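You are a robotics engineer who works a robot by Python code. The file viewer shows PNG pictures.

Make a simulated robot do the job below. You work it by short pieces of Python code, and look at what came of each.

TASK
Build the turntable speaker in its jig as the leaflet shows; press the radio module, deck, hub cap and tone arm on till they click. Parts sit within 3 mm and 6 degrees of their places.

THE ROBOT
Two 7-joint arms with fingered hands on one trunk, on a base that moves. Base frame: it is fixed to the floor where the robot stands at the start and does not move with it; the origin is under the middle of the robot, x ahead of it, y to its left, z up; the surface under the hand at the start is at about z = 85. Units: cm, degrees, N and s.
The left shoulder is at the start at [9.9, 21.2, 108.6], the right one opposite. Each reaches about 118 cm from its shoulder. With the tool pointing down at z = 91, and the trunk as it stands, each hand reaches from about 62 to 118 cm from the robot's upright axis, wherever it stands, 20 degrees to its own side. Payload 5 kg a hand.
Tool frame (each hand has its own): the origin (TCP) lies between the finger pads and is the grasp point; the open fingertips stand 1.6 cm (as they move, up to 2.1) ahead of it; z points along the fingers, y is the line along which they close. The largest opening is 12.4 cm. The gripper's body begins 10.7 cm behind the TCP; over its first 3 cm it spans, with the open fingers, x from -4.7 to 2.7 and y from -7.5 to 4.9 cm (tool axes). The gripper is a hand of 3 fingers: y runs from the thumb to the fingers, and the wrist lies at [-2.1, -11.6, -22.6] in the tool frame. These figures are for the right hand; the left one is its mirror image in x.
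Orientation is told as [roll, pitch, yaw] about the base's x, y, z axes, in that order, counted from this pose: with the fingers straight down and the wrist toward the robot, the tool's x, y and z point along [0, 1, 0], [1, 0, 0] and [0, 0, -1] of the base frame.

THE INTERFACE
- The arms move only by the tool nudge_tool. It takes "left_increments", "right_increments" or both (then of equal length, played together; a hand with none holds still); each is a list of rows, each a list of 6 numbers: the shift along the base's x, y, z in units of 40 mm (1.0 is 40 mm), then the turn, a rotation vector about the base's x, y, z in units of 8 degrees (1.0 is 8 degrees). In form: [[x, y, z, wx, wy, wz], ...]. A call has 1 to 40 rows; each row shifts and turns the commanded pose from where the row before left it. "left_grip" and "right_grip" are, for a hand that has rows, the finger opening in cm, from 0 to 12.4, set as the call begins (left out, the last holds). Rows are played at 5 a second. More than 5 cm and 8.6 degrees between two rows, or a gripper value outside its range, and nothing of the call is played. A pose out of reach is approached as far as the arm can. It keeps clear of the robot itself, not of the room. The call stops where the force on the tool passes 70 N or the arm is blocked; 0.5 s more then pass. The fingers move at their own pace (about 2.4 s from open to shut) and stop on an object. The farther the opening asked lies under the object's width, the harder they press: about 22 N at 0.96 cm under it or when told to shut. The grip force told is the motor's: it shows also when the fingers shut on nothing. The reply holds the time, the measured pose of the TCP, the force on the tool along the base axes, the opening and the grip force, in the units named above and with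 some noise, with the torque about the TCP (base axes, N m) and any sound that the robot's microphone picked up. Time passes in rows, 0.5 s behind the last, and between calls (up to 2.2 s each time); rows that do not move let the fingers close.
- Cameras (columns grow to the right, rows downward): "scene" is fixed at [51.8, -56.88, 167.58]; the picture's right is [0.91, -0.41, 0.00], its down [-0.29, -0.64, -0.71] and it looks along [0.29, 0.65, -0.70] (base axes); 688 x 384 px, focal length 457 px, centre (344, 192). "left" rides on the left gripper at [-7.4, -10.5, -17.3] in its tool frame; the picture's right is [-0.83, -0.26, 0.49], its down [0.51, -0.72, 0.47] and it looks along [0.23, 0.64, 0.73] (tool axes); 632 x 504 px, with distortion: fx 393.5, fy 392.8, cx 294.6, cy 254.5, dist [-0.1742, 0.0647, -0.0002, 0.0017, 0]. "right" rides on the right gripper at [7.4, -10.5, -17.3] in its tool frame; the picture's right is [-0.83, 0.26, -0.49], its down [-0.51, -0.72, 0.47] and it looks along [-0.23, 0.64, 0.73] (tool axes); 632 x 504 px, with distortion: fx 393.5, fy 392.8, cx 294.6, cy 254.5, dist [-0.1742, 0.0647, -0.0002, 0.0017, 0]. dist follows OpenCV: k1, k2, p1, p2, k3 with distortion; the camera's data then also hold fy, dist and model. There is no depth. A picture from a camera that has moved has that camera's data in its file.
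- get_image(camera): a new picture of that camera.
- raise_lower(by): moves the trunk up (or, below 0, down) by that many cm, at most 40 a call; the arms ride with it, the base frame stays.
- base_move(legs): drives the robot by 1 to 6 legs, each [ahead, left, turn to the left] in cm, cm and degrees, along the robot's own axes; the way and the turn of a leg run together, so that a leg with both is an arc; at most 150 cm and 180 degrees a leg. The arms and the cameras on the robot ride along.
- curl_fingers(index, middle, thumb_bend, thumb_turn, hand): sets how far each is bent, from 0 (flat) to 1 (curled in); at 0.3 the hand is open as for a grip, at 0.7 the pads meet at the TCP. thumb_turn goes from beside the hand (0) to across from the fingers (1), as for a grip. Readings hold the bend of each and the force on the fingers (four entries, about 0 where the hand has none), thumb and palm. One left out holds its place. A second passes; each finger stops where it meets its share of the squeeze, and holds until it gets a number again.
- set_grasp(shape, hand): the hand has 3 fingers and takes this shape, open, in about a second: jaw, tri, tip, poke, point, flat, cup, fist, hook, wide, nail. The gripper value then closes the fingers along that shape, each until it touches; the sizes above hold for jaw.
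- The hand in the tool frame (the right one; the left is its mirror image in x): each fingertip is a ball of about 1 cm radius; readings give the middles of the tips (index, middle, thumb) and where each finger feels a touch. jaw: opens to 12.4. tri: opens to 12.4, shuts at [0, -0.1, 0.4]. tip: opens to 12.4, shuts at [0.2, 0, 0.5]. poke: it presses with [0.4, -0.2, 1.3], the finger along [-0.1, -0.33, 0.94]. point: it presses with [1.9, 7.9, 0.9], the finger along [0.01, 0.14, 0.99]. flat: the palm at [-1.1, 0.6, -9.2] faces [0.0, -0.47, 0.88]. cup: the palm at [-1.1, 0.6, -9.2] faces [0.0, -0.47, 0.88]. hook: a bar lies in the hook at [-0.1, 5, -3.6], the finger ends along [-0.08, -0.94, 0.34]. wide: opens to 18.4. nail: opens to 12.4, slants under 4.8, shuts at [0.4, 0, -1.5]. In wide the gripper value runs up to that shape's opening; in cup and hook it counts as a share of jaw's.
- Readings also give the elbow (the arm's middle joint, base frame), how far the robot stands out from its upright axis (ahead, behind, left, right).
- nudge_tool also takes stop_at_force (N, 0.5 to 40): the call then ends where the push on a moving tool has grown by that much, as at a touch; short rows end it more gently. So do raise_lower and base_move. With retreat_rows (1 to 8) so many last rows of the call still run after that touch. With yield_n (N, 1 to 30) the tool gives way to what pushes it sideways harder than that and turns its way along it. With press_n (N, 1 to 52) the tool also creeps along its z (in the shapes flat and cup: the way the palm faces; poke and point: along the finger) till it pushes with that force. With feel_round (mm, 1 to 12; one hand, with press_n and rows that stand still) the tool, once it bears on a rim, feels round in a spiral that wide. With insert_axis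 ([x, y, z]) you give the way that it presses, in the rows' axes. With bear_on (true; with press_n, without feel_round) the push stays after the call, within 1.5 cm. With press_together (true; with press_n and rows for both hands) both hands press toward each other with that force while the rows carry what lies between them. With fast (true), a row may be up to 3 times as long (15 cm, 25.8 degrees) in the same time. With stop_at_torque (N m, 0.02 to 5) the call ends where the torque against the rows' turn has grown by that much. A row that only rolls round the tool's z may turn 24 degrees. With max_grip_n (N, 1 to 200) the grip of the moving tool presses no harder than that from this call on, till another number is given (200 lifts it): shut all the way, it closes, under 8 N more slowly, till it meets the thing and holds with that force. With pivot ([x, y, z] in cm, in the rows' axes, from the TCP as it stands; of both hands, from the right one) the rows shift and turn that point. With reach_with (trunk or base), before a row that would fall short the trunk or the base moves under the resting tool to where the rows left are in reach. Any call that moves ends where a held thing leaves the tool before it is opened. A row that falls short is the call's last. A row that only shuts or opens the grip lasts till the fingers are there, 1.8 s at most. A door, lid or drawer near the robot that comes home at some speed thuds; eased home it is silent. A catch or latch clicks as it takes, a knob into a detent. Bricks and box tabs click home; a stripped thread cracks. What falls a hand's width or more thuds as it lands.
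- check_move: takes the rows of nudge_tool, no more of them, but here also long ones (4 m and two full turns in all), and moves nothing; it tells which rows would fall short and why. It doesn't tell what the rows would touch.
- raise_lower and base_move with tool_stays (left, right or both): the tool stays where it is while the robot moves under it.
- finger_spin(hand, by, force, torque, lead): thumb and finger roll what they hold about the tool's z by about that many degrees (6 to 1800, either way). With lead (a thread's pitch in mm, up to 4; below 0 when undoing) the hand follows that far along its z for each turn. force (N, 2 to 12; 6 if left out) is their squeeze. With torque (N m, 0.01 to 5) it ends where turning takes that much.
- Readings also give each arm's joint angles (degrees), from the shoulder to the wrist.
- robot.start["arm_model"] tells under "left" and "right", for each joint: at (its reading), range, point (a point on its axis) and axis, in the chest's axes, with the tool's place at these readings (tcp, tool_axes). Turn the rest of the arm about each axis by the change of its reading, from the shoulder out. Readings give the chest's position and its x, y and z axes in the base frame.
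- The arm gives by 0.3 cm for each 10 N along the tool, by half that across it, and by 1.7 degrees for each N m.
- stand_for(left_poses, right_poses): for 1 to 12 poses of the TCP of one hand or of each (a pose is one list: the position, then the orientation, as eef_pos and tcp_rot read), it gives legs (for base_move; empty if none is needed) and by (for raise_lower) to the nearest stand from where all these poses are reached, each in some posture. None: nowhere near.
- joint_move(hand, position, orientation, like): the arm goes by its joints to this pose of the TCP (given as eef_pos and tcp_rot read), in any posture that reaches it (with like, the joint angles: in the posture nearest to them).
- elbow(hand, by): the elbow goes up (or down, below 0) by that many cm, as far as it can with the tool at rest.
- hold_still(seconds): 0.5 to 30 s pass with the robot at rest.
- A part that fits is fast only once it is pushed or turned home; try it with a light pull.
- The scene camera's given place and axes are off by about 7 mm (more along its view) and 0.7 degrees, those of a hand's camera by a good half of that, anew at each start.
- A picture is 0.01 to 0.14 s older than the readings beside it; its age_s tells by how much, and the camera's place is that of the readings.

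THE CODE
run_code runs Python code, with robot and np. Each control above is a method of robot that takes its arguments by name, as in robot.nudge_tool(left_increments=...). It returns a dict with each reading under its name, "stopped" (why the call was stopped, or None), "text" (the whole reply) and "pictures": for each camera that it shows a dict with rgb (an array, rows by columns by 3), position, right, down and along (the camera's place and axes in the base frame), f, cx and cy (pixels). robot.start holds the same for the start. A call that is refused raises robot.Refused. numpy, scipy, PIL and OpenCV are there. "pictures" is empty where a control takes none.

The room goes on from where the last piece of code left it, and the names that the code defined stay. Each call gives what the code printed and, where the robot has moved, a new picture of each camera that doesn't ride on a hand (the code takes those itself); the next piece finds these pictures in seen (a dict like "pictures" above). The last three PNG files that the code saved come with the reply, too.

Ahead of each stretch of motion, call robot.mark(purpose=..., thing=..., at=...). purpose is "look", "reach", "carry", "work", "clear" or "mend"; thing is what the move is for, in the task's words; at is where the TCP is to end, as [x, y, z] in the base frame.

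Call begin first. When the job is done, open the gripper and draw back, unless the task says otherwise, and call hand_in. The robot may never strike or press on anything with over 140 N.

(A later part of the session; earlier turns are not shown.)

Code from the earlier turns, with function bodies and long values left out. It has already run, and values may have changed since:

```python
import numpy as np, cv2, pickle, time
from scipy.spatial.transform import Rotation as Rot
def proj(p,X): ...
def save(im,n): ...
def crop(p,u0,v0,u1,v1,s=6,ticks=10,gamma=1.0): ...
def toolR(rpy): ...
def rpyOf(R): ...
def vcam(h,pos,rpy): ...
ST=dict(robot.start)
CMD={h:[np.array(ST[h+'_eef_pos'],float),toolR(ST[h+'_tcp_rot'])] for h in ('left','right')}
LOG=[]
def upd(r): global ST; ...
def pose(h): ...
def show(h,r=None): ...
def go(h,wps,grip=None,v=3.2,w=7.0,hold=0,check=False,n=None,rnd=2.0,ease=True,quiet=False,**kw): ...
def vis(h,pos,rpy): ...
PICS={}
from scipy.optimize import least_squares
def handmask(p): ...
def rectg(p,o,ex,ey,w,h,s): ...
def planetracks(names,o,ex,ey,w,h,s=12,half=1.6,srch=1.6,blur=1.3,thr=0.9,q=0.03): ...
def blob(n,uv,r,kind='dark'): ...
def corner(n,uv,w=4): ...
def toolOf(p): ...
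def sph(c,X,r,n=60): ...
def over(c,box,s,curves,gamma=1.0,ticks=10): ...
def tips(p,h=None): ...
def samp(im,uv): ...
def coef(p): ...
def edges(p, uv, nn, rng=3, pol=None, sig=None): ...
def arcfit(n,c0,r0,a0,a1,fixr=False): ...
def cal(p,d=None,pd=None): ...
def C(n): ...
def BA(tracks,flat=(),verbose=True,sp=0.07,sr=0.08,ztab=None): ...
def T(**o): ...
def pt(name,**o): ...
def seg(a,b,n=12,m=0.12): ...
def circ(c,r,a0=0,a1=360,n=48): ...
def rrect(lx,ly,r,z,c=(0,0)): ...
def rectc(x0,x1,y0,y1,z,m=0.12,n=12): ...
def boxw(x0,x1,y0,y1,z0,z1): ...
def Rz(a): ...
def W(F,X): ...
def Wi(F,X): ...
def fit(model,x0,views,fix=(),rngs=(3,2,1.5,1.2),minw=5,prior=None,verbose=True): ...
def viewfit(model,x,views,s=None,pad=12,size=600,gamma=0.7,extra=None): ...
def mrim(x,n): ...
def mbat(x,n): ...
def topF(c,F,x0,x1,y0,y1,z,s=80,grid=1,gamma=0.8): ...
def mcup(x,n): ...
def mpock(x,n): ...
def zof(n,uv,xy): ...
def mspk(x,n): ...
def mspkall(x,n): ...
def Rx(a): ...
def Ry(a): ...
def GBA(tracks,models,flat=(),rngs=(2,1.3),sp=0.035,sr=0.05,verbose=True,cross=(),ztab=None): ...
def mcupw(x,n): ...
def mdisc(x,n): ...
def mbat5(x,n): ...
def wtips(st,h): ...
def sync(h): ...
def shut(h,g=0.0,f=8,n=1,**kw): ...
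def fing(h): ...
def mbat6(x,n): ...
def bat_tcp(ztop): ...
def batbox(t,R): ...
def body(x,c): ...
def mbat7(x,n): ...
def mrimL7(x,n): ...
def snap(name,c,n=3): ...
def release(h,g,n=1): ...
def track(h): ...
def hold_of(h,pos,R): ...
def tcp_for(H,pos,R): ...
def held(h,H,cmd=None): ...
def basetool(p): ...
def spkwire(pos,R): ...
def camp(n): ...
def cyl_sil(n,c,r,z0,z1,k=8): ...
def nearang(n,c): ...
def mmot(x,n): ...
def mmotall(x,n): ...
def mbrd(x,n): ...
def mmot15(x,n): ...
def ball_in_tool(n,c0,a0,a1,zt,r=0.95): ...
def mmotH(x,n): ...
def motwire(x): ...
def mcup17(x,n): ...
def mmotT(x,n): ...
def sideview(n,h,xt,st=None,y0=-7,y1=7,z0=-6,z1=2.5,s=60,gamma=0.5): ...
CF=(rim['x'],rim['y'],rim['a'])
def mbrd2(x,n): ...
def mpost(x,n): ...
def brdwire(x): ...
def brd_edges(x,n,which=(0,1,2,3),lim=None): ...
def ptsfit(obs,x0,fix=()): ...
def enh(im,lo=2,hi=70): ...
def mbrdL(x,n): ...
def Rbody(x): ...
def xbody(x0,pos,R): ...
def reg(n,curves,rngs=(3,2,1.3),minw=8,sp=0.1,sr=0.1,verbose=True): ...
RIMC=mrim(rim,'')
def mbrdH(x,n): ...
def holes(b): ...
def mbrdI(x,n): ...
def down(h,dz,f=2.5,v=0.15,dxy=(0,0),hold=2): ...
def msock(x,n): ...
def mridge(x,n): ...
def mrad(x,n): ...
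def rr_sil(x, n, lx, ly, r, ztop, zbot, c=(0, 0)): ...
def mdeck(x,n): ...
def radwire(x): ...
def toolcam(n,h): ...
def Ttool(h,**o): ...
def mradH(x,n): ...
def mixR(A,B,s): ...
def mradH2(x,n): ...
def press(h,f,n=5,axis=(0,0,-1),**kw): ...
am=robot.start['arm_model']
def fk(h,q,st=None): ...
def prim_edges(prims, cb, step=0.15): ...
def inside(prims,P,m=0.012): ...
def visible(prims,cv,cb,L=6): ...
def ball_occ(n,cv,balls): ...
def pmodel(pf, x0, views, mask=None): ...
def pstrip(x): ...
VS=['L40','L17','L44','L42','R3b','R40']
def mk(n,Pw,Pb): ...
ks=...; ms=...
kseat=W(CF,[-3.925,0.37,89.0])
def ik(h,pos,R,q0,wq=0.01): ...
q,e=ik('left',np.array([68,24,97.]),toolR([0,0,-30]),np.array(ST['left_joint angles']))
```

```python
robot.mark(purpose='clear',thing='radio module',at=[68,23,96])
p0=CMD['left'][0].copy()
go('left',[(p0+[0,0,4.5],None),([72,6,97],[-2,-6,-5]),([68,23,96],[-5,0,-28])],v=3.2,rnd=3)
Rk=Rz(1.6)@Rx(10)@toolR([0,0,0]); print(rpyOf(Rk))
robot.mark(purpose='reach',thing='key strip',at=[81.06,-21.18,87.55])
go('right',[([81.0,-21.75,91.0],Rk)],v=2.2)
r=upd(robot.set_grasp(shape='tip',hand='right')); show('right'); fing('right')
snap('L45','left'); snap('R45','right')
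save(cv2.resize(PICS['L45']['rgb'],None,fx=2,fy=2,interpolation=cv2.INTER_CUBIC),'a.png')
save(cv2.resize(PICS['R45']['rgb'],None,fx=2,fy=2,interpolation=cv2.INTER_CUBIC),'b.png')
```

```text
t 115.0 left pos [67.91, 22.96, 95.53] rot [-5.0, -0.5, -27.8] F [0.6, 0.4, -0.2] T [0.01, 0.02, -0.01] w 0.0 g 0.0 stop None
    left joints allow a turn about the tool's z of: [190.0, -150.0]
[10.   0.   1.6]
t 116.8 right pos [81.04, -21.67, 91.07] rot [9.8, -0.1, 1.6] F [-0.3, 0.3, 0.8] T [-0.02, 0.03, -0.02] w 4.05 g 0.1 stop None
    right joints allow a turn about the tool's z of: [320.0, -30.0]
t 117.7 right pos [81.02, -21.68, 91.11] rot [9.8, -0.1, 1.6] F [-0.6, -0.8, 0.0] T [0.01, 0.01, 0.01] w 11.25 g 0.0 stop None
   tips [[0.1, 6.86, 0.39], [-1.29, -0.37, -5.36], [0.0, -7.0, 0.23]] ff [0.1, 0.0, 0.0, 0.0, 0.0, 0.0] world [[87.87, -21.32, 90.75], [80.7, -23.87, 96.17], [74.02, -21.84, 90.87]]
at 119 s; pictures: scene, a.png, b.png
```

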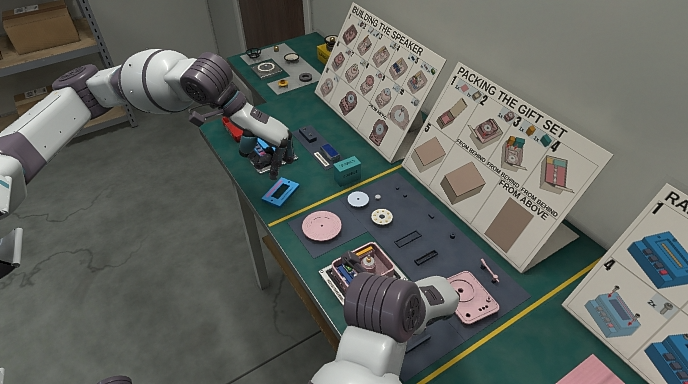

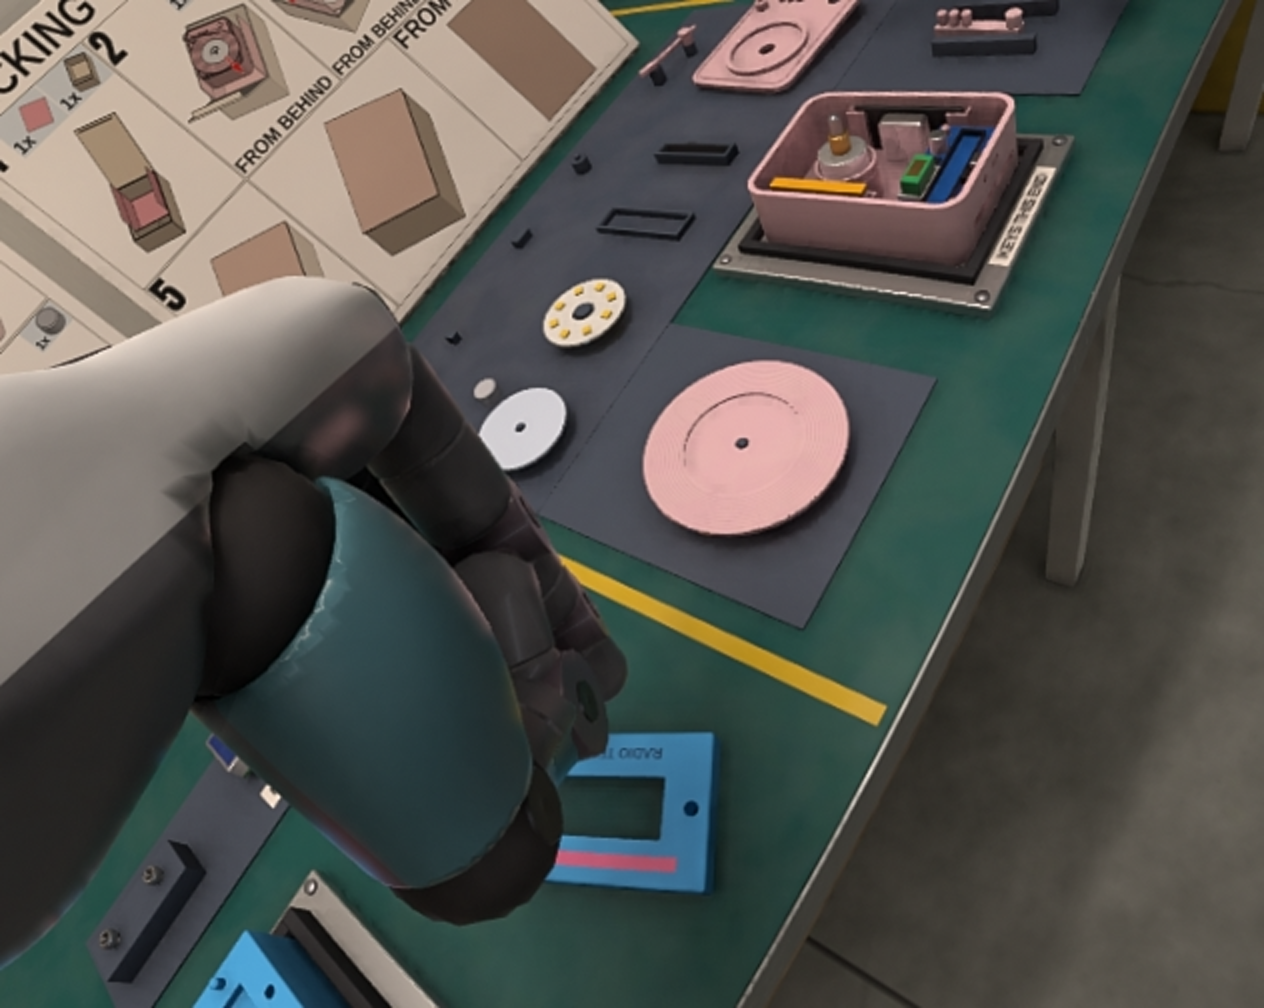

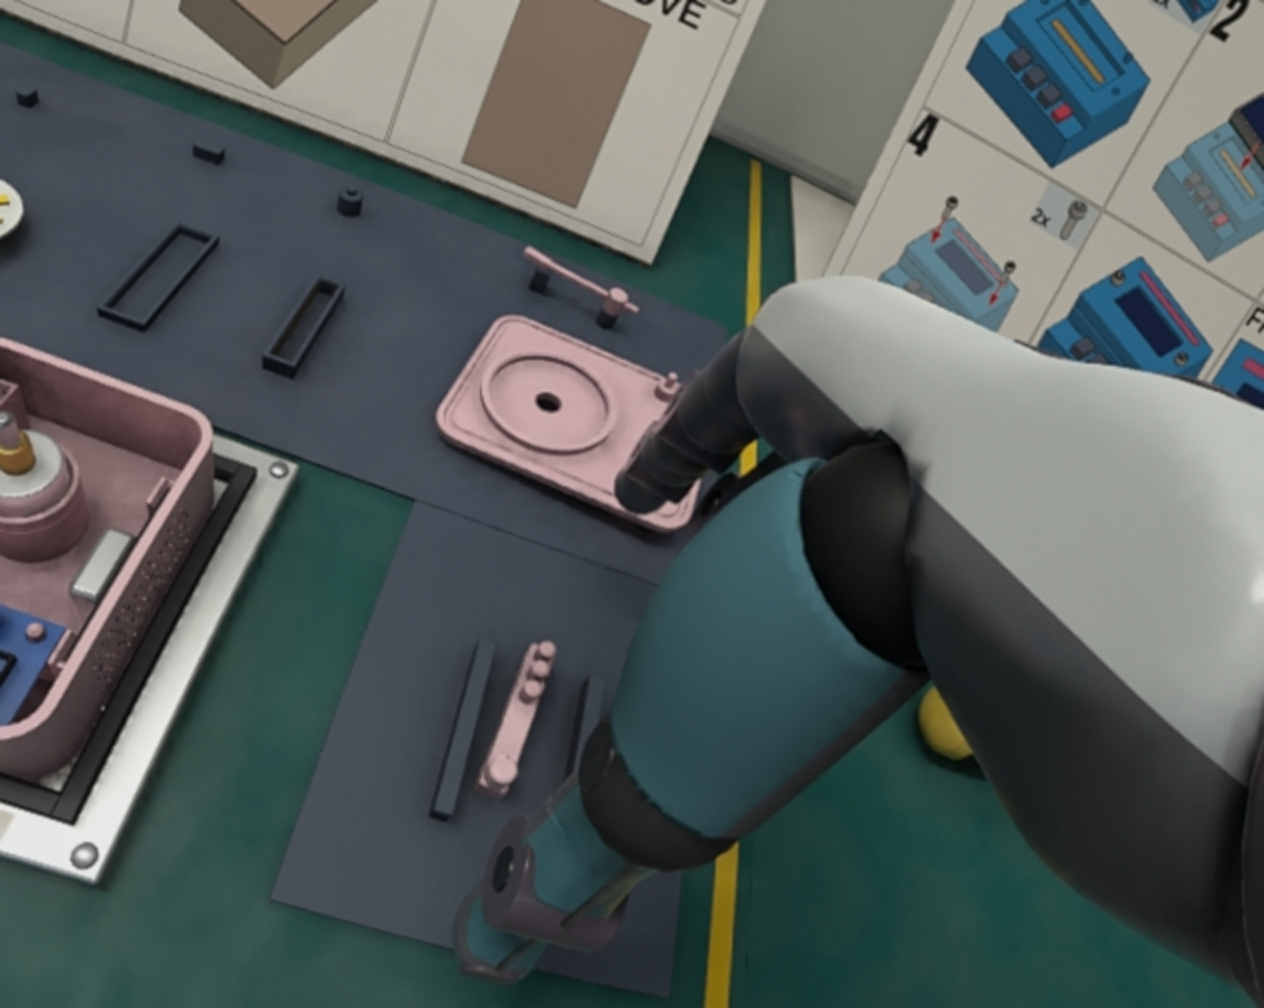

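```python
STRIPFIX=('L','Wd','hb','kx','rk','hk','p3','sp','rp','hp')
ms=pmodel(pstrip,ks,['R45']); k45=fit(ms,ks,['R45'],fix=STRIPFIX+('z',),rngs=(3,2,1.3),minw=6)
def ballpose(tips,thumbW,indexW,roll):
    # tool pose that puts the thumb->index line through the given world points (centred), rolled about that line
    a=np.array(tips[2],float); b=np.array(tips[0],float); u=(b-a)/np.linalg.norm(b-a)
    U=np.array(indexW,float)-thumbW; U/=np.linalg.norm(U)
    zt=np.array([0,0,1.])-u*u[2]; zt/=np.linalg.norm(zt)
    Z=np.array([0,0,-1.])+U*U[2]; Z/=np.linalg.norm(Z); Z=Rot.from_rotvec(np.radians(roll)*U).apply(Z)
    R=np.c_[np.cross(U,Z),U,Z]@np.c_[np.cross(u,zt),u,zt].T
    return (np.array(thumbW)+indexW)/2-R@(a+b)/2,R
thW=body(ks,[-3.51,0,ks['hk']+0.33]); inW=body(ks,[3.29,0,ks['hk']+0.2])
tp,Rg=ballpose([[0.15,3.35,0.47],[0,0,0],[0,-3.45,0.35]],thW,inW,10); print(tp,rpyOf(Rg))
off=np.array([k45['x']-ks['x'],k45['y']-ks['y'],0])-(pose('right')[0]-CMD['right'][0]); print('off',off)
go('right',[(tp+off+[0,-0.15,0.9],Rg)],grip=6.2,v=0.5,hold=3); fing('right'); track('right')
snap('R46','right'); snap('L46','left')
ms=pmodel(pstrip,ks,['R46']); k46=fit(ms,ks,['R46'],fix=STRIPFIX+('z',),rngs=(3,2,1.3),minw=6)
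def ring(c,bc,r):
    d=bc-c['position']; d=d/np.linalg.norm(d); e1=np.cross(d,[0.1,0,1]); e1/=np.linalg.norm(e1); e2=np.cross(d,e1)
    tt=np.linspace(0,2*np.pi,40); return bc+r*(np.outer(np.cos(tt),e1)+np.outer(np.sin(tt),e2))
wt=wtips(ST,'right'); c=C('R46')
save(over(c,np.array([200,230,400,430]),6,[(k,(255,0,0)) for k in ms(k46,'R46')]+[(ring(c,wt[0],0.93),(0,255,255)),(ring(c,wt[2],1.1),(0,255,255))],0.7),'a.png')
```

```text
{'x': 80.987, 'y': -21.197, 'z': 86.056, 'a': 1.369, 'L': 5.244, 'Wd': 0.889, 'hb': 0.799, 'kx': -2.173, 'rk': 0.436, 'hk': 0.769, 'p3': 2.259, 'sp': 0.764, 'rp': 0.275, 'hp': 0.77} med 0.19 173
[ 81.04 -21.33  87.48] [9.99 0.32 0.18]
off [-0.13 -0.09 -0.11]
t 122.8 right pos [81.01, -21.58, 88.4] rot [9.9, 0.3, 0.1] F [0.0, 0.3, -0.1] T [-0.01, 0.03, -0.02] w 6.12 g 0.0 stop None
    right joints allow a turn about the tool's z of: [320.0, -30.0]
   tips [[-0.06, 3.99, 0.49], [-1.34, -0.35, -5.68], [-0.01, -4.21, 0.4]] ff [0.0, 0.0, 0.0, 0.1, 0.0, 0.0] world [[85.0, -21.55, 87.89], [80.69, -23.88, 93.77], [76.8, -21.53, 88.03]]
   meas-cmd [ 0.1  -0.02  0.13] mean [ 0.1  -0.02  0.13] rot err [-0.09 -0.02 -0.08]
{'x': 80.978, 'y': -21.231, 'z': 86.056, 'a': 1.452, 'L': 5.244, 'Wd': 0.889, 'hb': 0.799, 'kx': -2.173, 'rk': 0.436, 'hk': 0.769, 'p3': 2.259, 'sp': 0.764, 'rp': 0.275, 'hp': 0.77} med 0.19 152
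at 123 s; pictures: scene, a.png
```

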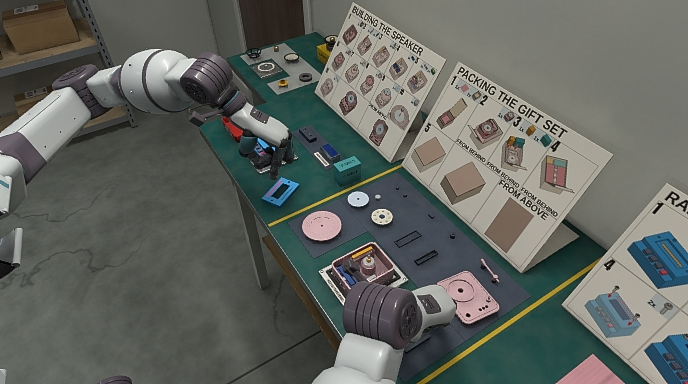

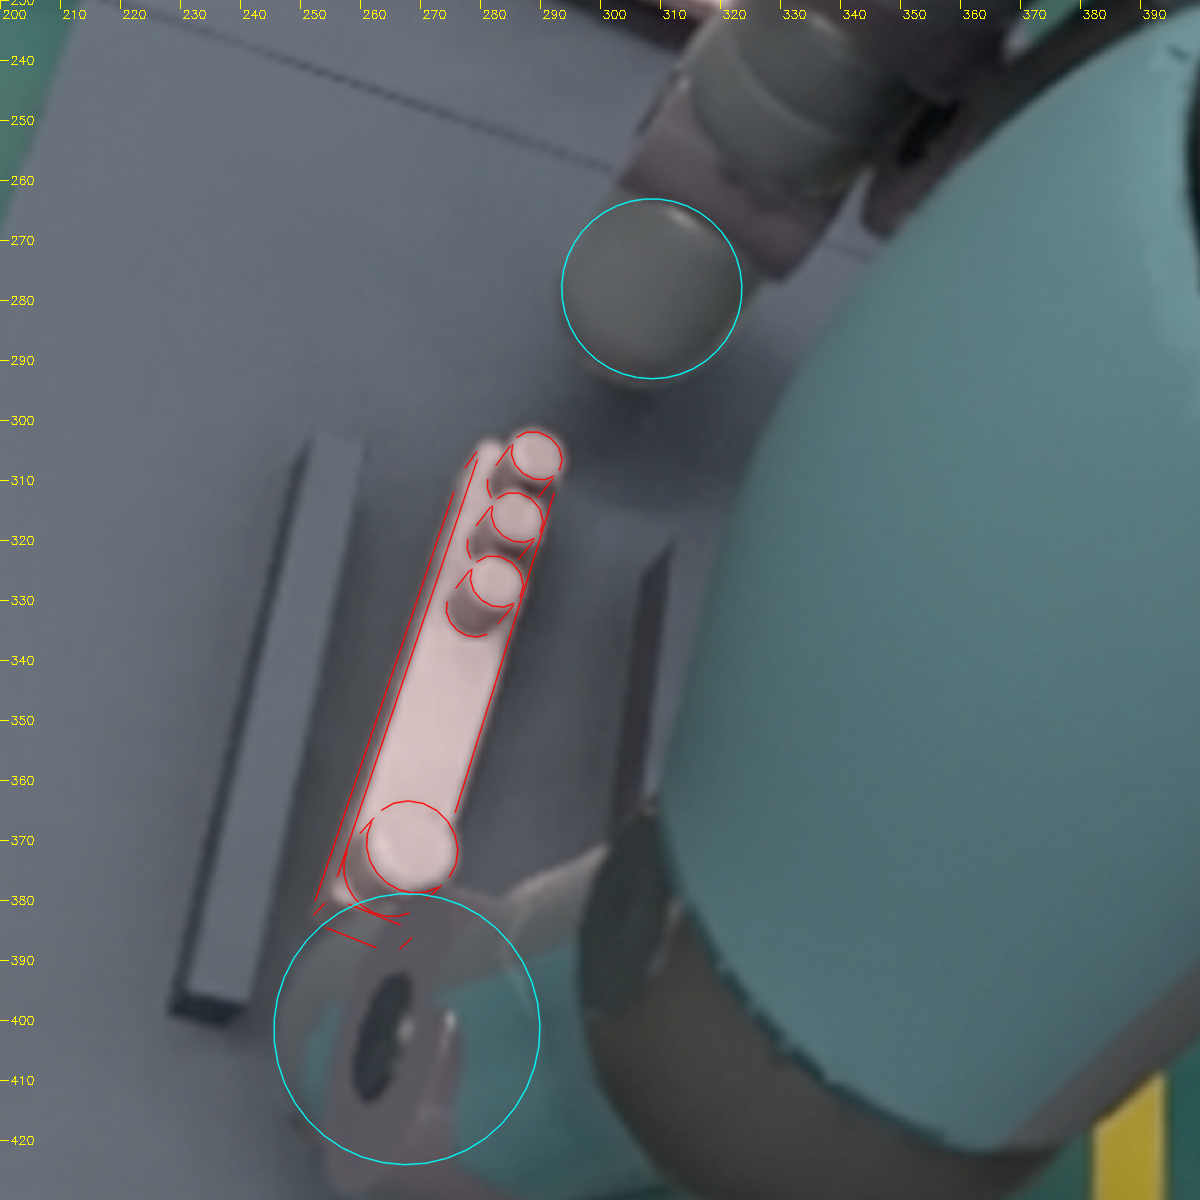

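```python
kk=dict(k46,x=81.0,y=-21.23,a=1.5)
thW=body(kk,[-3.51,0,ks['hk']+0.36]); inW=body(kk,[3.29,0,ks['hk']+0.24])
tp,Rg=ballpose([[-0.04,3.33,0.5],[0,0,0],[-0.01,-3.5,0.41]],thW,inW,10); print(tp,rpyOf(Rg))
d=pose('right')[0]-CMD['right'][0]
go('right',[(tp-d,Rg)],grip=5.65,v=0.35,hold=2); fing('right'); track('right')
snap('R47','right')
ms=pmodel(pstrip,k46,['R47'],lambda n,Pw,Pb:Pb[:,0]>-2.2); k47=fit(ms,k46,['R47'],fix=STRIPFIX+('z',),rngs=(3,2,1.3),minw=6)
wt=wtips(ST,'right'); c=C('R47')
print('balls in strip frame',(wt[[0,2]]-[k47['x'],k47['y'],k47['z']+ks['hk']])@Rbody(k47))
save(over(c,np.array([200,230,400,430]),6,[(k,(255,0,0)) for k in ms(k47,'R47')]+[(ring(c,wt[0],0.93),(0,255,255)),(ring(c,wt[2],1.1),(0,255,255))],0.7),'a.png')
```

```text
[ 80.98 -21.28  87.58] [10.    0.22  1.62]
t 124.3 right pos [80.95, -21.18, 87.52] rot [9.8, 0.2, 1.3] F [0.8, -0.4, -1.1] T [-0.02, -0.01, -0.01] w 5.58 g 0.0 stop None
    right joints allow a turn about the tool's z of: [320.0, -30.0]
   tips [[-0.07, 3.71, 0.54], [-1.34, -0.4, -5.57], [0.11, -3.94, 0.39]] ff [0.0, 0.0, 0.0, 0.0, 0.0, 0.0] world [[84.66, -21.07, 86.96], [80.62, -23.46, 92.78], [77.01, -21.09, 87.17]]
   meas-cmd [0.07 0.09 0.07] mean [0.09 0.04 0.1 ] rot err [-0.2  -0.03 -0.32]
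{'x': 81.002, 'y': -21.185, 'z': 86.056, 'a': 1.403, 'L': 5.244, 'Wd': 0.889, 'hb': 0.799, 'kx': -2.173, 'rk': 0.436, 'hk': 0.769, 'p3': 2.259, 'sp': 0.764, 'rp': 0.275, 'hp': 0.77} med 0.17 137
balls in strip frame [[ 3.66  0.02  0.14]
 [-3.99  0.19  0.34]]
at 124 s; pictures: scene, a.png
```

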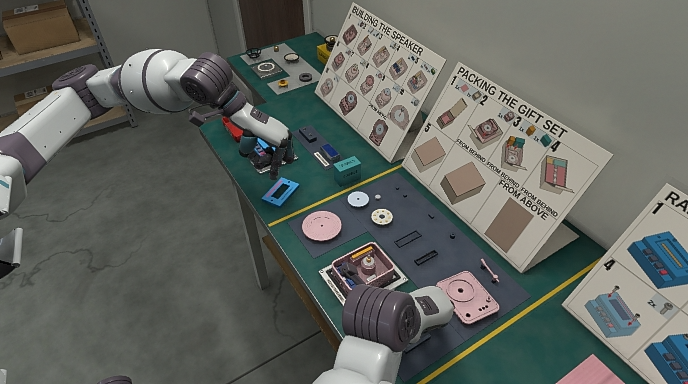

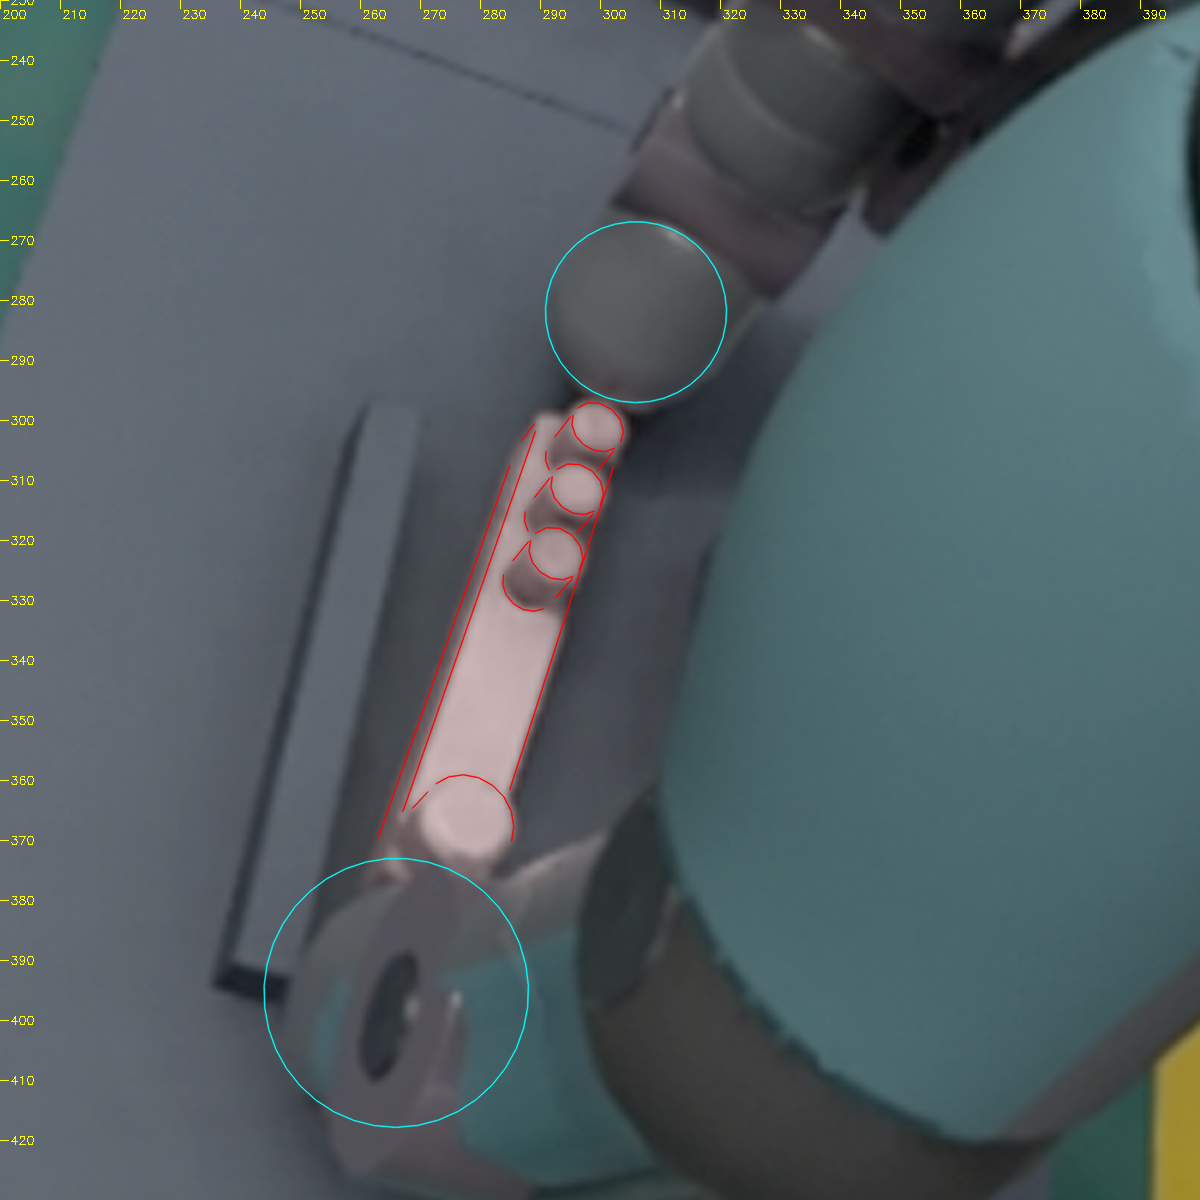

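```python
shut('right',3.6,6); print(ST['right_touch'])
snap('R48','right')
ms=pmodel(pstrip,k47,['R48'],lambda n,Pw,Pb:(Pb[:,0]>-2.0)&(Pb[:,0]<2.3)); k48=fit(ms,k47,['R48'],fix=STRIPFIX+('z',),rngs=(3,2,1.3),minw=6)
wt=wtips(ST,'right'); c=C('R48')
print('balls in strip frame',(wt[[0,2]]-[k48['x'],k48['y'],k48['z']+ks['hk']])@Rbody(k48))
save(over(c,np.array([230,260,360,420]),7,[(k,(255,0,0)) for k in ms(k48,'R48')]+[(ring(c,wt[0],0.93),(0,255,255)),(ring(c,wt[2],1.1),(0,255,255))],0.7),'a.png')
```

```text
t 125.7 right pos [80.94, -21.18, 87.56] rot [9.8, 0.2, 1.3] F [-0.8, 0.0, 0.9] T [-0.02, -0.01, -0.04] w 4.56 g 5.9 stop None
    right joints allow a turn about the tool's z of: [320.0, -30.0]
   tips [[0.13, 3.26, 0.44], [-1.34, -0.49, -6.52], [0.03, -3.53, 0.31]] ff [5.1, 0.1, 0.0, 0.0, 5.0, 0.0] world [[84.19, -20.9, 87.14], [80.53, -23.62, 93.76], [77.41, -21.18, 87.27]]
[[0.03, 2.47, 0.77], None, [0.01, -2.67, 0.7]]
{'x': 80.795, 'y': -21.169, 'z': 86.056, 'a': 1.748, 'L': 5.244, 'Wd': 0.889, 'hb': 0.799, 'kx': -2.173, 'rk': 0.436, 'hk': 0.769, 'p3': 2.259, 'sp': 0.764, 'rp': 0.275, 'hp': 0.77} med 0.17 116
balls in strip frame [[ 3.4   0.16  0.31]
 [-3.39  0.09  0.45]]
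at 126 s; pictures: scene, a.png
```

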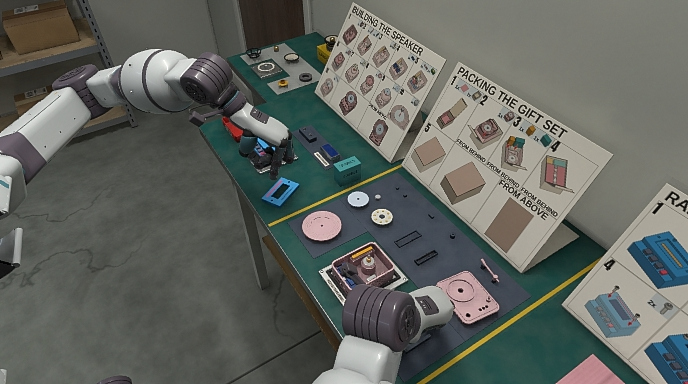

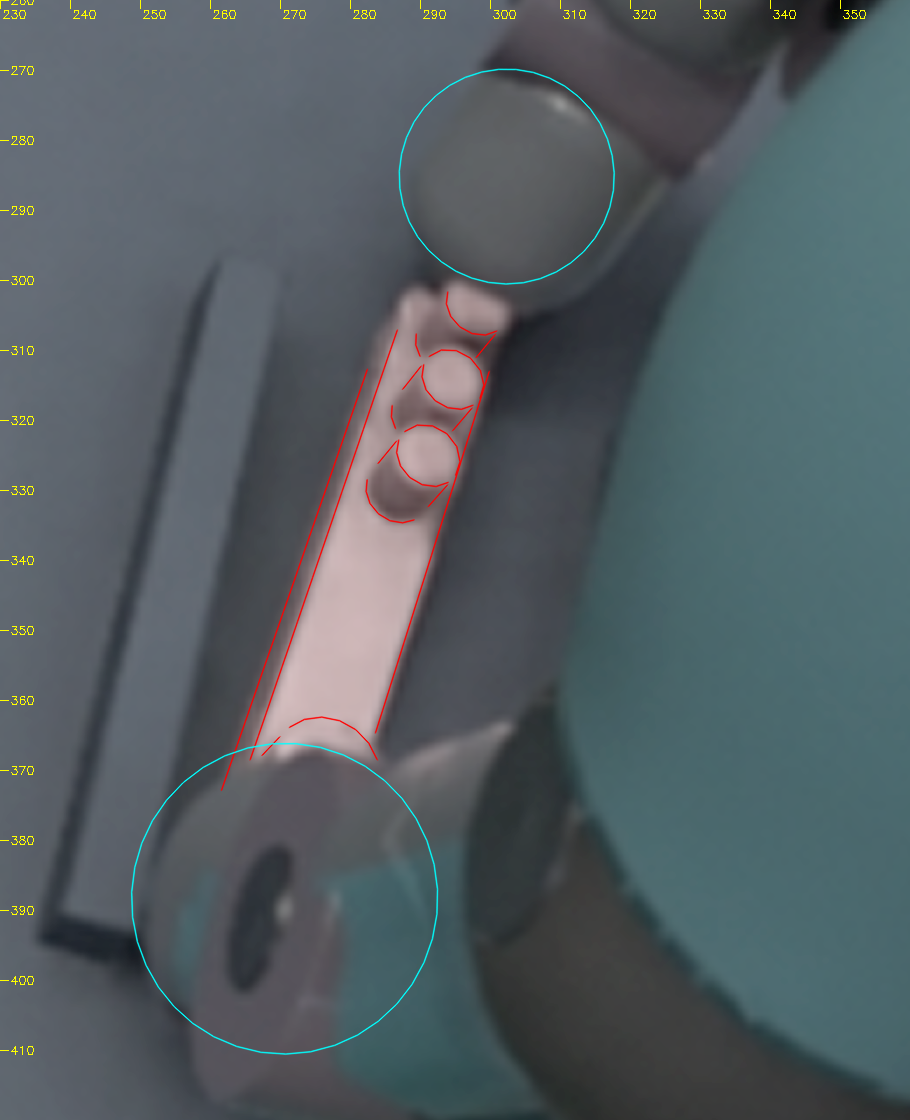

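```python
def inhand(n,x):
    t,Rt=C(n)['tool']; return (Rt.T@(np.array([x['x'],x['y'],x['z']])-t),Rt.T@Rbody(x))
def fromhand(n,H,x0):
    t,Rt=C(n)['tool']; return xbody(x0,t+Rt@H[0],Rt@H[1])
Hk=inhand('R48',k48); print(Hk)
robot.mark(purpose='carry',thing='key strip',at=(kseat+[0,0,1.5]).tolist())
go('right',[(CMD['right'][0]+[0,0,3.0],None)],v=1.0,hold=1); fing('right'); print(ST['right_touch'])
snap('R49','right')
k0=fromhand('R49',Hk,k48)
mkh=lambda n,Pw,Pb:(Pb[:,0]>-2.0)&(Pb[:,0]<2.3)
ms=pmodel(pstrip,k0,['R49'],mkh); k49=fit(ms,k0,['R49'],fix=STRIPFIX+('z','rx','ry'),rngs=(3,2,1.3),minw=6); print({k:round(k0[k],3) for k in ('x','y','z','a','rx','ry')})
c=C('R49')
save(over(c,np.array([230,260,360,420]),7,[(k,(255,0,0)) for k in ms(k0,'R49')],0.7),'a.png')
```

```text
(array([-0.17, -0.1 ,  1.43]), array([[ 0.01,  0.99,  0.17],
       [ 1.  , -0.01, -0.  ],
       [-0.  ,  0.17, -0.99]]))
t 127.0 right pos [80.89, -21.36, 89.24] rot [9.8, 0.2, 1.3] F [0.4, -0.5, -0.5] T [0.03, 0.04, 0.0] w 3.11 g 6.1 stop stopped in row 5 (right hand): the held thing left the tool; the commanded pose is now the measured one
    right joints allow a turn about the tool's z of: [320.0, -30.0] | stopped in row 5 (right hand): the held thing left the tool; the commanded pose is now the measured one
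   tips [[0.14, 2.26, 0.47], [-1.37, -0.37, -6.09], [0.05, -2.37, 0.3]] ff [0.0, 0.1, 0.0, 0.1, 0.1, 0.0] world [[83.14, -21.09, 88.79], [80.59, -23.75, 95.01], [78.52, -21.31, 88.96]]
Traceback (most recent call last):
  File "code94", line 7, in <module>
    go('right',[(CMD['right'][0]+[0,0,3.0],None)],v=1.0,hold=1); fing('right'); print(ST['right_touch'])
                                                                                      ~~^^^^^^^^^^^^^^^
KeyError: 'right_touch'
at 127 s; pictures: scene
```

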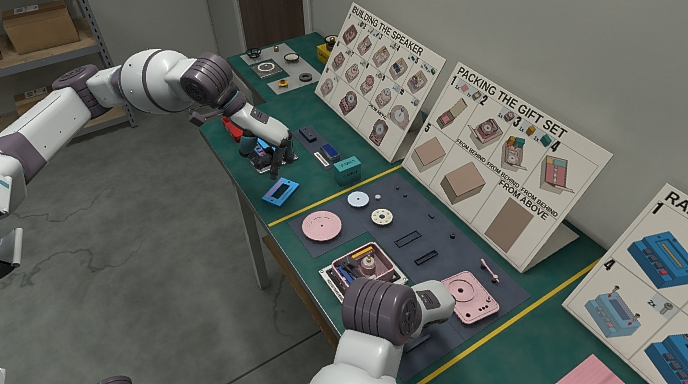

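```python
snap('R49','right'); snap('L49','left')
c=C('R49')
ms=pmodel(pstrip,k48,['R49'])
save(over(c,np.array([180,230,400,440]),5,[(k,(255,0,0)) for k in ms(k48,'R49')],0.7),'a.png')
save(crop(PICS['L49'],440,0,560,50,10,10,0.7),'b.png')
```

```text
at 127 s; pictures: a.png, b.png
```

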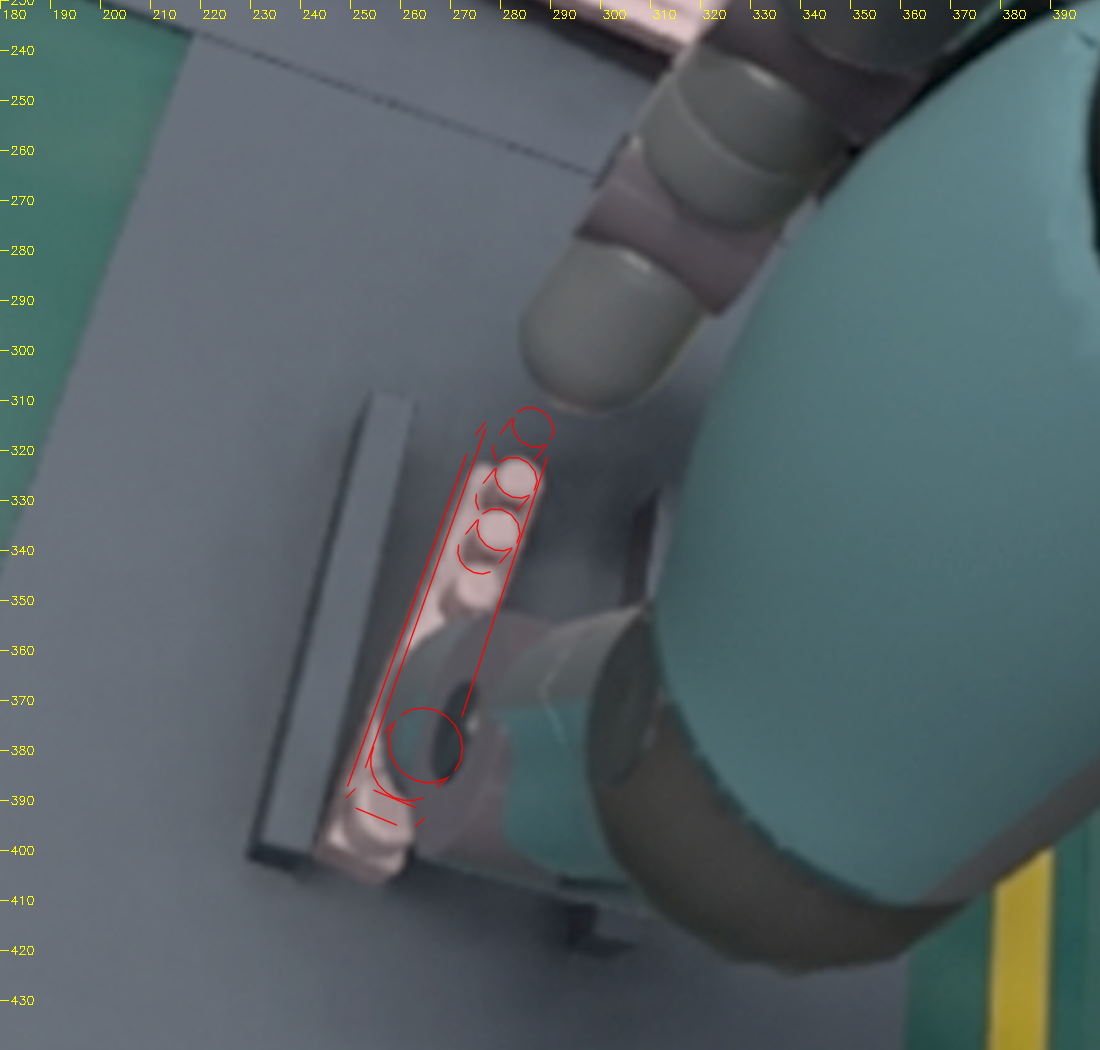

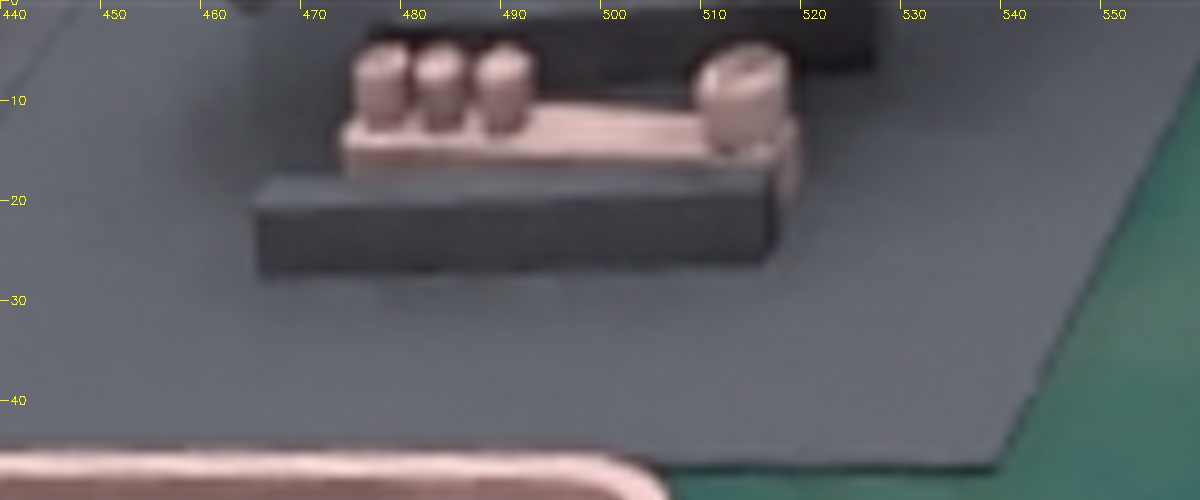

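```python
reg('L49',RIMC,minw=5)
k0=dict(k48,x=k48['x']-0.8,a=1.0)
mk=lambda n,Pw,Pb:((Pb[:,0]>0.3)|(Pb[:,0]<-2.4)|((Pb[:,1]>0.4)&(Pb[:,2]<-0.5))) if n=='R49' else (Pb[:,2]>-0.05)
for it in range(2):
    ms=pmodel(pstrip,k0,['R49'],mk); k0=fit(ms,k0,['R49'],fix=STRIPFIX+('z',),rngs=(3,2,1.3),minw=6)
k49=k0
ms2=pmodel(pstrip,k49,['L49'],mk)
save(np.hstack([viewfit(ms,k49,['R49'],size=700),viewfit(ms2,k49,['L49'],size=700)]),'a.png')
print(pose('right')[0],CMD['right'][0])
```

```text
reg L49 [-0.    0.07  0.04 -0.02 -0.02  0.03] n 184 med 0.12 tool-cmd [-0.02 -0.02 -0.53]
{'x': 80.015, 'y': -21.148, 'z': 86.056, 'a': -0.722, 'L': 5.244, 'Wd': 0.889, 'hb': 0.799, 'kx': -2.173, 'rk': 0.436, 'hk': 0.769, 'p3': 2.259, 'sp': 0.764, 'rp': 0.275, 'hp': 0.77} med 0.21 137
{'x': 80.014, 'y': -21.148, 'z': 86.056, 'a': -0.731, 'L': 5.244, 'Wd': 0.889, 'hb': 0.799, 'kx': -2.173, 'rk': 0.436, 'hk': 0.769, 'p3': 2.259, 'sp': 0.764, 'rp': 0.275, 'hp': 0.77} med 0.22 138
[ 80.89 -21.36  89.24] [ 80.89 -21.36  89.24]
at 127 s; pictures: a.png
```

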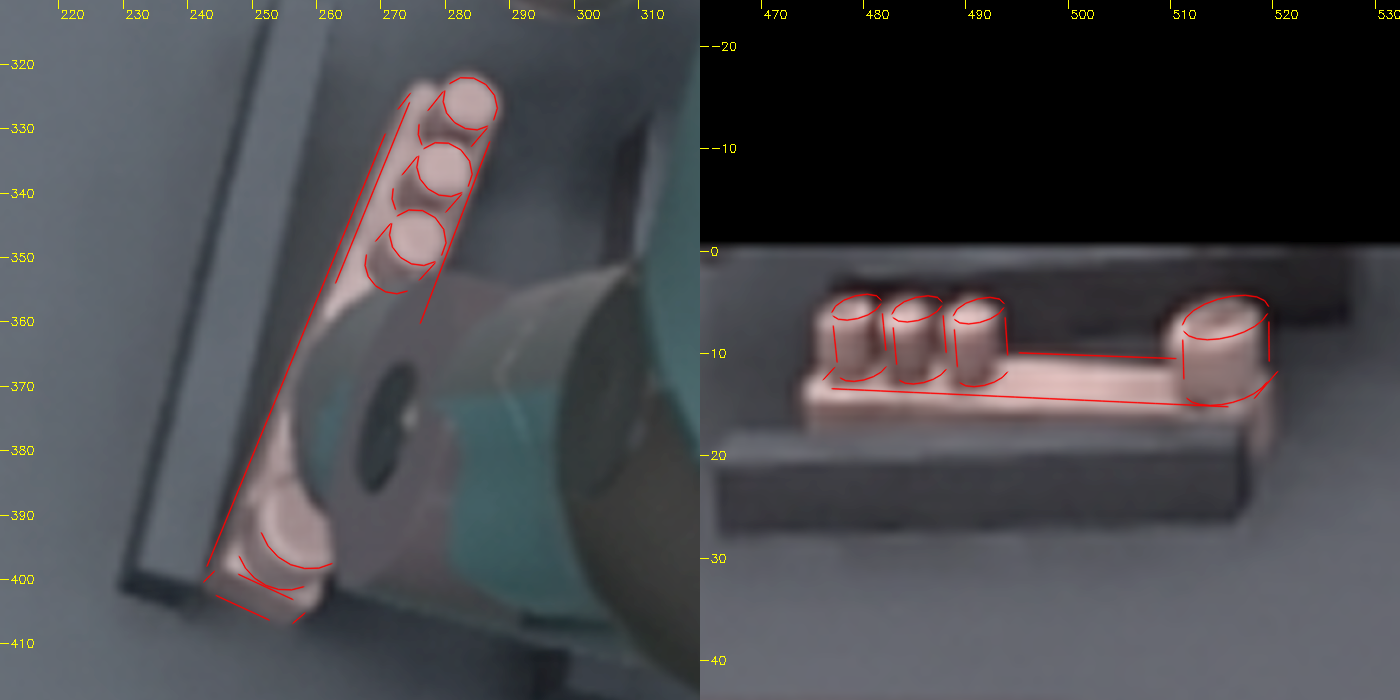

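```python
kk=dict(k49,x=80.05,y=-21.16,z=86.0,a=-0.7)
thW=body(kk,[-3.51,0,ks['hk']-0.17]); inW=body(kk,[3.29,0,ks['hk']-0.17])
tp,Rg=ballpose([[-0.02,3.33,0.5],[0,0,0],[0.0,-3.5,0.40]],thW,inW,10); print(tp,rpyOf(Rg))
robot.mark(purpose='mend',thing='key strip',at=tp.tolist())
go('right',[(tp+[0,-0.1,2.0],Rg),(tp+[0,0,0.25],Rg)],grip=6.0,v=0.45,rnd=0.5,hold=2); fing('right'); track('right')
snap('R50','right')
k0=dict(k49)
ms=pmodel(pstrip,k0,['R50'],lambda n,Pw,Pb:Pb[:,0]>-2.0); k50=fit(ms,k0,['R50'],fix=STRIPFIX+('z',),rngs=(3,2,1.3),minw=6)
k50b=fit(ms,k50,['R50'],fix=STRIPFIX,rngs=(1.5,1.3),minw=6)
wt=wtips(ST,'right'); c=C('R50')
print('balls in strip frame',(wt[[0,2]]-[k50['x'],k50['y'],k50['z']+ks['hk']])@Rbody(k50))
save(over(c,np.array([230,260,360,420]),7,[(k,(255,0,0)) for k in ms(k50,'R50')]+[(ring(c,wt[0],0.93),(0,255,255)),(ring(c,wt[2],1.1),(0,255,255))],0.7),'a.png')
```

```text
[ 80.02 -21.23  87.04] [10.   -0.86 -0.68]
t 129.2 right pos [79.97, -21.21, 87.45] rot [10.3, -0.9, -0.4] F [-0.3, -0.5, 1.1] T [0.02, 0.03, -0.01] w 5.7 g 0.1 stop None
    right joints allow a turn about the tool's z of: [320.0, -30.0]
   tips [[-0.02, 3.99, 0.53], [-1.27, -0.52, -5.7], [0.01, -4.04, 0.46]] ff [0.1, 0.0, 0.1, 0.0, 0.0, 0.1] world [[83.97, -21.16, 86.99], [79.35, -23.47, 92.82], [75.94, -21.09, 86.94]]
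   meas-cmd [-0.05  0.02  0.16] mean [0.04 0.03 0.12] rot err [ 0.3  -0.05  0.29]
{'x': 80.005, 'y': -21.076, 'z': 86.056, 'a': -0.385, 'L': 5.244, 'Wd': 0.889, 'hb': 0.799, 'kx': -2.173, 'rk': 0.436, 'hk': 0.769, 'p3': 2.259, 'sp': 0.764, 'rp': 0.275, 'hp': 0.77} med 0.14 131
{'x': 80.068, 'y': -21.095, 'z': 85.957, 'a': -0.383, 'L': 5.244, 'Wd': 0.889, 'hb': 0.799, 'kx': -2.173, 'rk': 0.436, 'hk': 0.769, 'p3': 2.259, 'sp': 0.764, 'rp': 0.275, 'hp': 0.77} med 0.1 133
balls in strip frame [[ 3.96 -0.06  0.16]
 [-4.07 -0.04  0.11]]
at 129 s; pictures: scene, a.png
```

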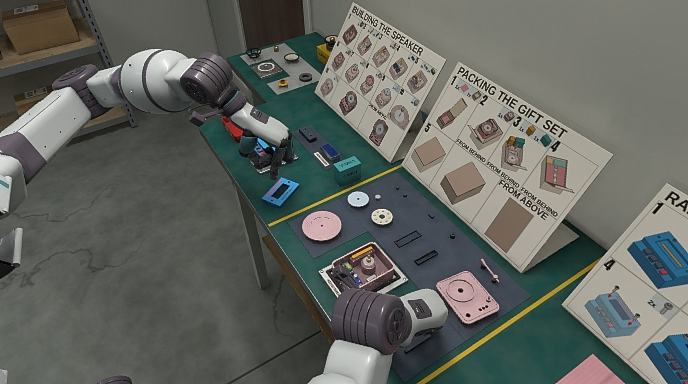

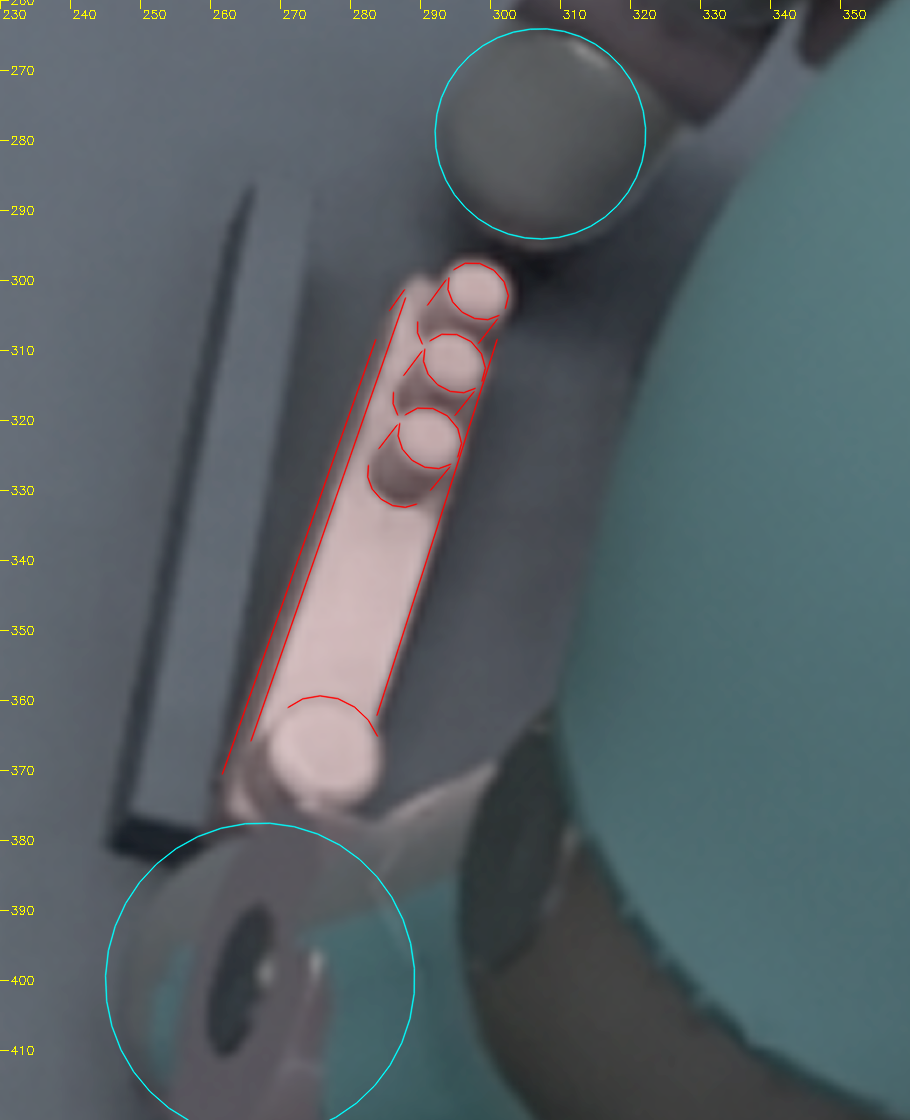

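```python
down('right',0.45,f=2.5,v=0.2,dxy=(0.08,0.02),hold=1); fing('right')
shut('right',3.6,6); print(ST.get('right_touch'))
for i in (0,2): print(toolR(ST['right_tcp_rot'])@(np.array(ST['right_touch'][i])-ST['right_fingertips'][i]))
snap('R51','right')
mkh=lambda n,Pw,Pb:(Pb[:,0]>-1.8)&(Pb[:,0]<2.2)
k0=dict(k50b,x=k50b['x']-0.05)
ms=pmodel(pstrip,k0,['R51'],mkh); k51=fit(ms,k0,['R51'],fix=STRIPFIX+('z',),rngs=(3,2,1.3),minw=6)
k51b=fit(ms,k51,['R51'],fix=STRIPFIX,rngs=(1.5,1.3),minw=6)
wt=wtips(ST,'right'); c=C('R51')
print('balls in strip frame',(wt[[0,2]]-[k51['x'],k51['y'],k51['z']+ks['hk']])@Rbody(k51))
save(over(c,np.array([230,260,360,420]),7,[(k,(255,0,0)) for k in ms(k51,'R51')]+[(ring(c,wt[0],0.93),(0,255,255)),(ring(c,wt[2],1.1),(0,255,255))],0.7),'a.png')
```

```text
t 130.2 right pos [79.92, -21.13, 86.96] rot [10.3, -0.9, -0.4] F [0.8, 0.1, -0.3] T [-0.01, 0.0, -0.02] w 5.7 g 0.0 stop None
    right joints allow a turn about the tool's z of: [320.0, -30.0]
   went down 0.33 by cmd; 0.49 by readings
   tips [[-0.02, 3.99, 0.53], [-1.27, -0.52, -5.7], [0.01, -4.04, 0.46]] ff [0.0, 0.1, 0.0, 0.1, 0.0, 0.1] world [[83.92, -21.08, 86.5], [79.3, -23.39, 92.33], [75.89, -21.01, 86.45]]
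t 131.6 right pos [79.9, -21.14, 86.99] rot [10.2, -0.8, -0.3] F [0.0, -0.5, 0.4] T [-0.02, -0.02, 0.02] w 4.49 g 5.6 stop None
    right joints allow a turn about the tool's z of: [320.0, -30.0]
   tips [[0.06, 3.19, 0.53], [-1.23, -0.48, -6.51], [-0.02, -3.43, 0.35]] ff [5.2, 0.0, 0.1, 0.1, 6.1, 0.0] world [[83.1, -21.0, 86.52], [79.32, -23.5, 93.17], [76.48, -21.08, 86.59]]
[[-0.02, 2.63, 0.78], None, [0.09, -2.72, 0.46]]
[-0.56 -0.03 -0.27]
[ 0.71  0.12 -0.08]
{'x': 80.02, 'y': -21.107, 'z': 85.957, 'a': 0.148, 'L': 5.244, 'Wd': 0.889, 'hb': 0.799, 'kx': -2.173, 'rk': 0.436, 'hk': 0.769, 'p3': 2.259, 'sp': 0.764, 'rp': 0.275, 'hp': 0.77} med 0.15 108
{'x': 80.093, 'y': -21.128, 'z': 85.843, 'a': 0.116, 'L': 5.244, 'Wd': 0.889, 'hb': 0.799, 'kx': -2.173, 'rk': 0.436, 'hk': 0.769, 'p3': 2.259, 'sp': 0.764, 'rp': 0.275, 'hp': 0.77} med 0.16 109
balls in strip frame [[ 3.08  0.09 -0.2 ]
 [-3.54  0.04 -0.13]]
at 132 s; pictures: scene, a.png
```

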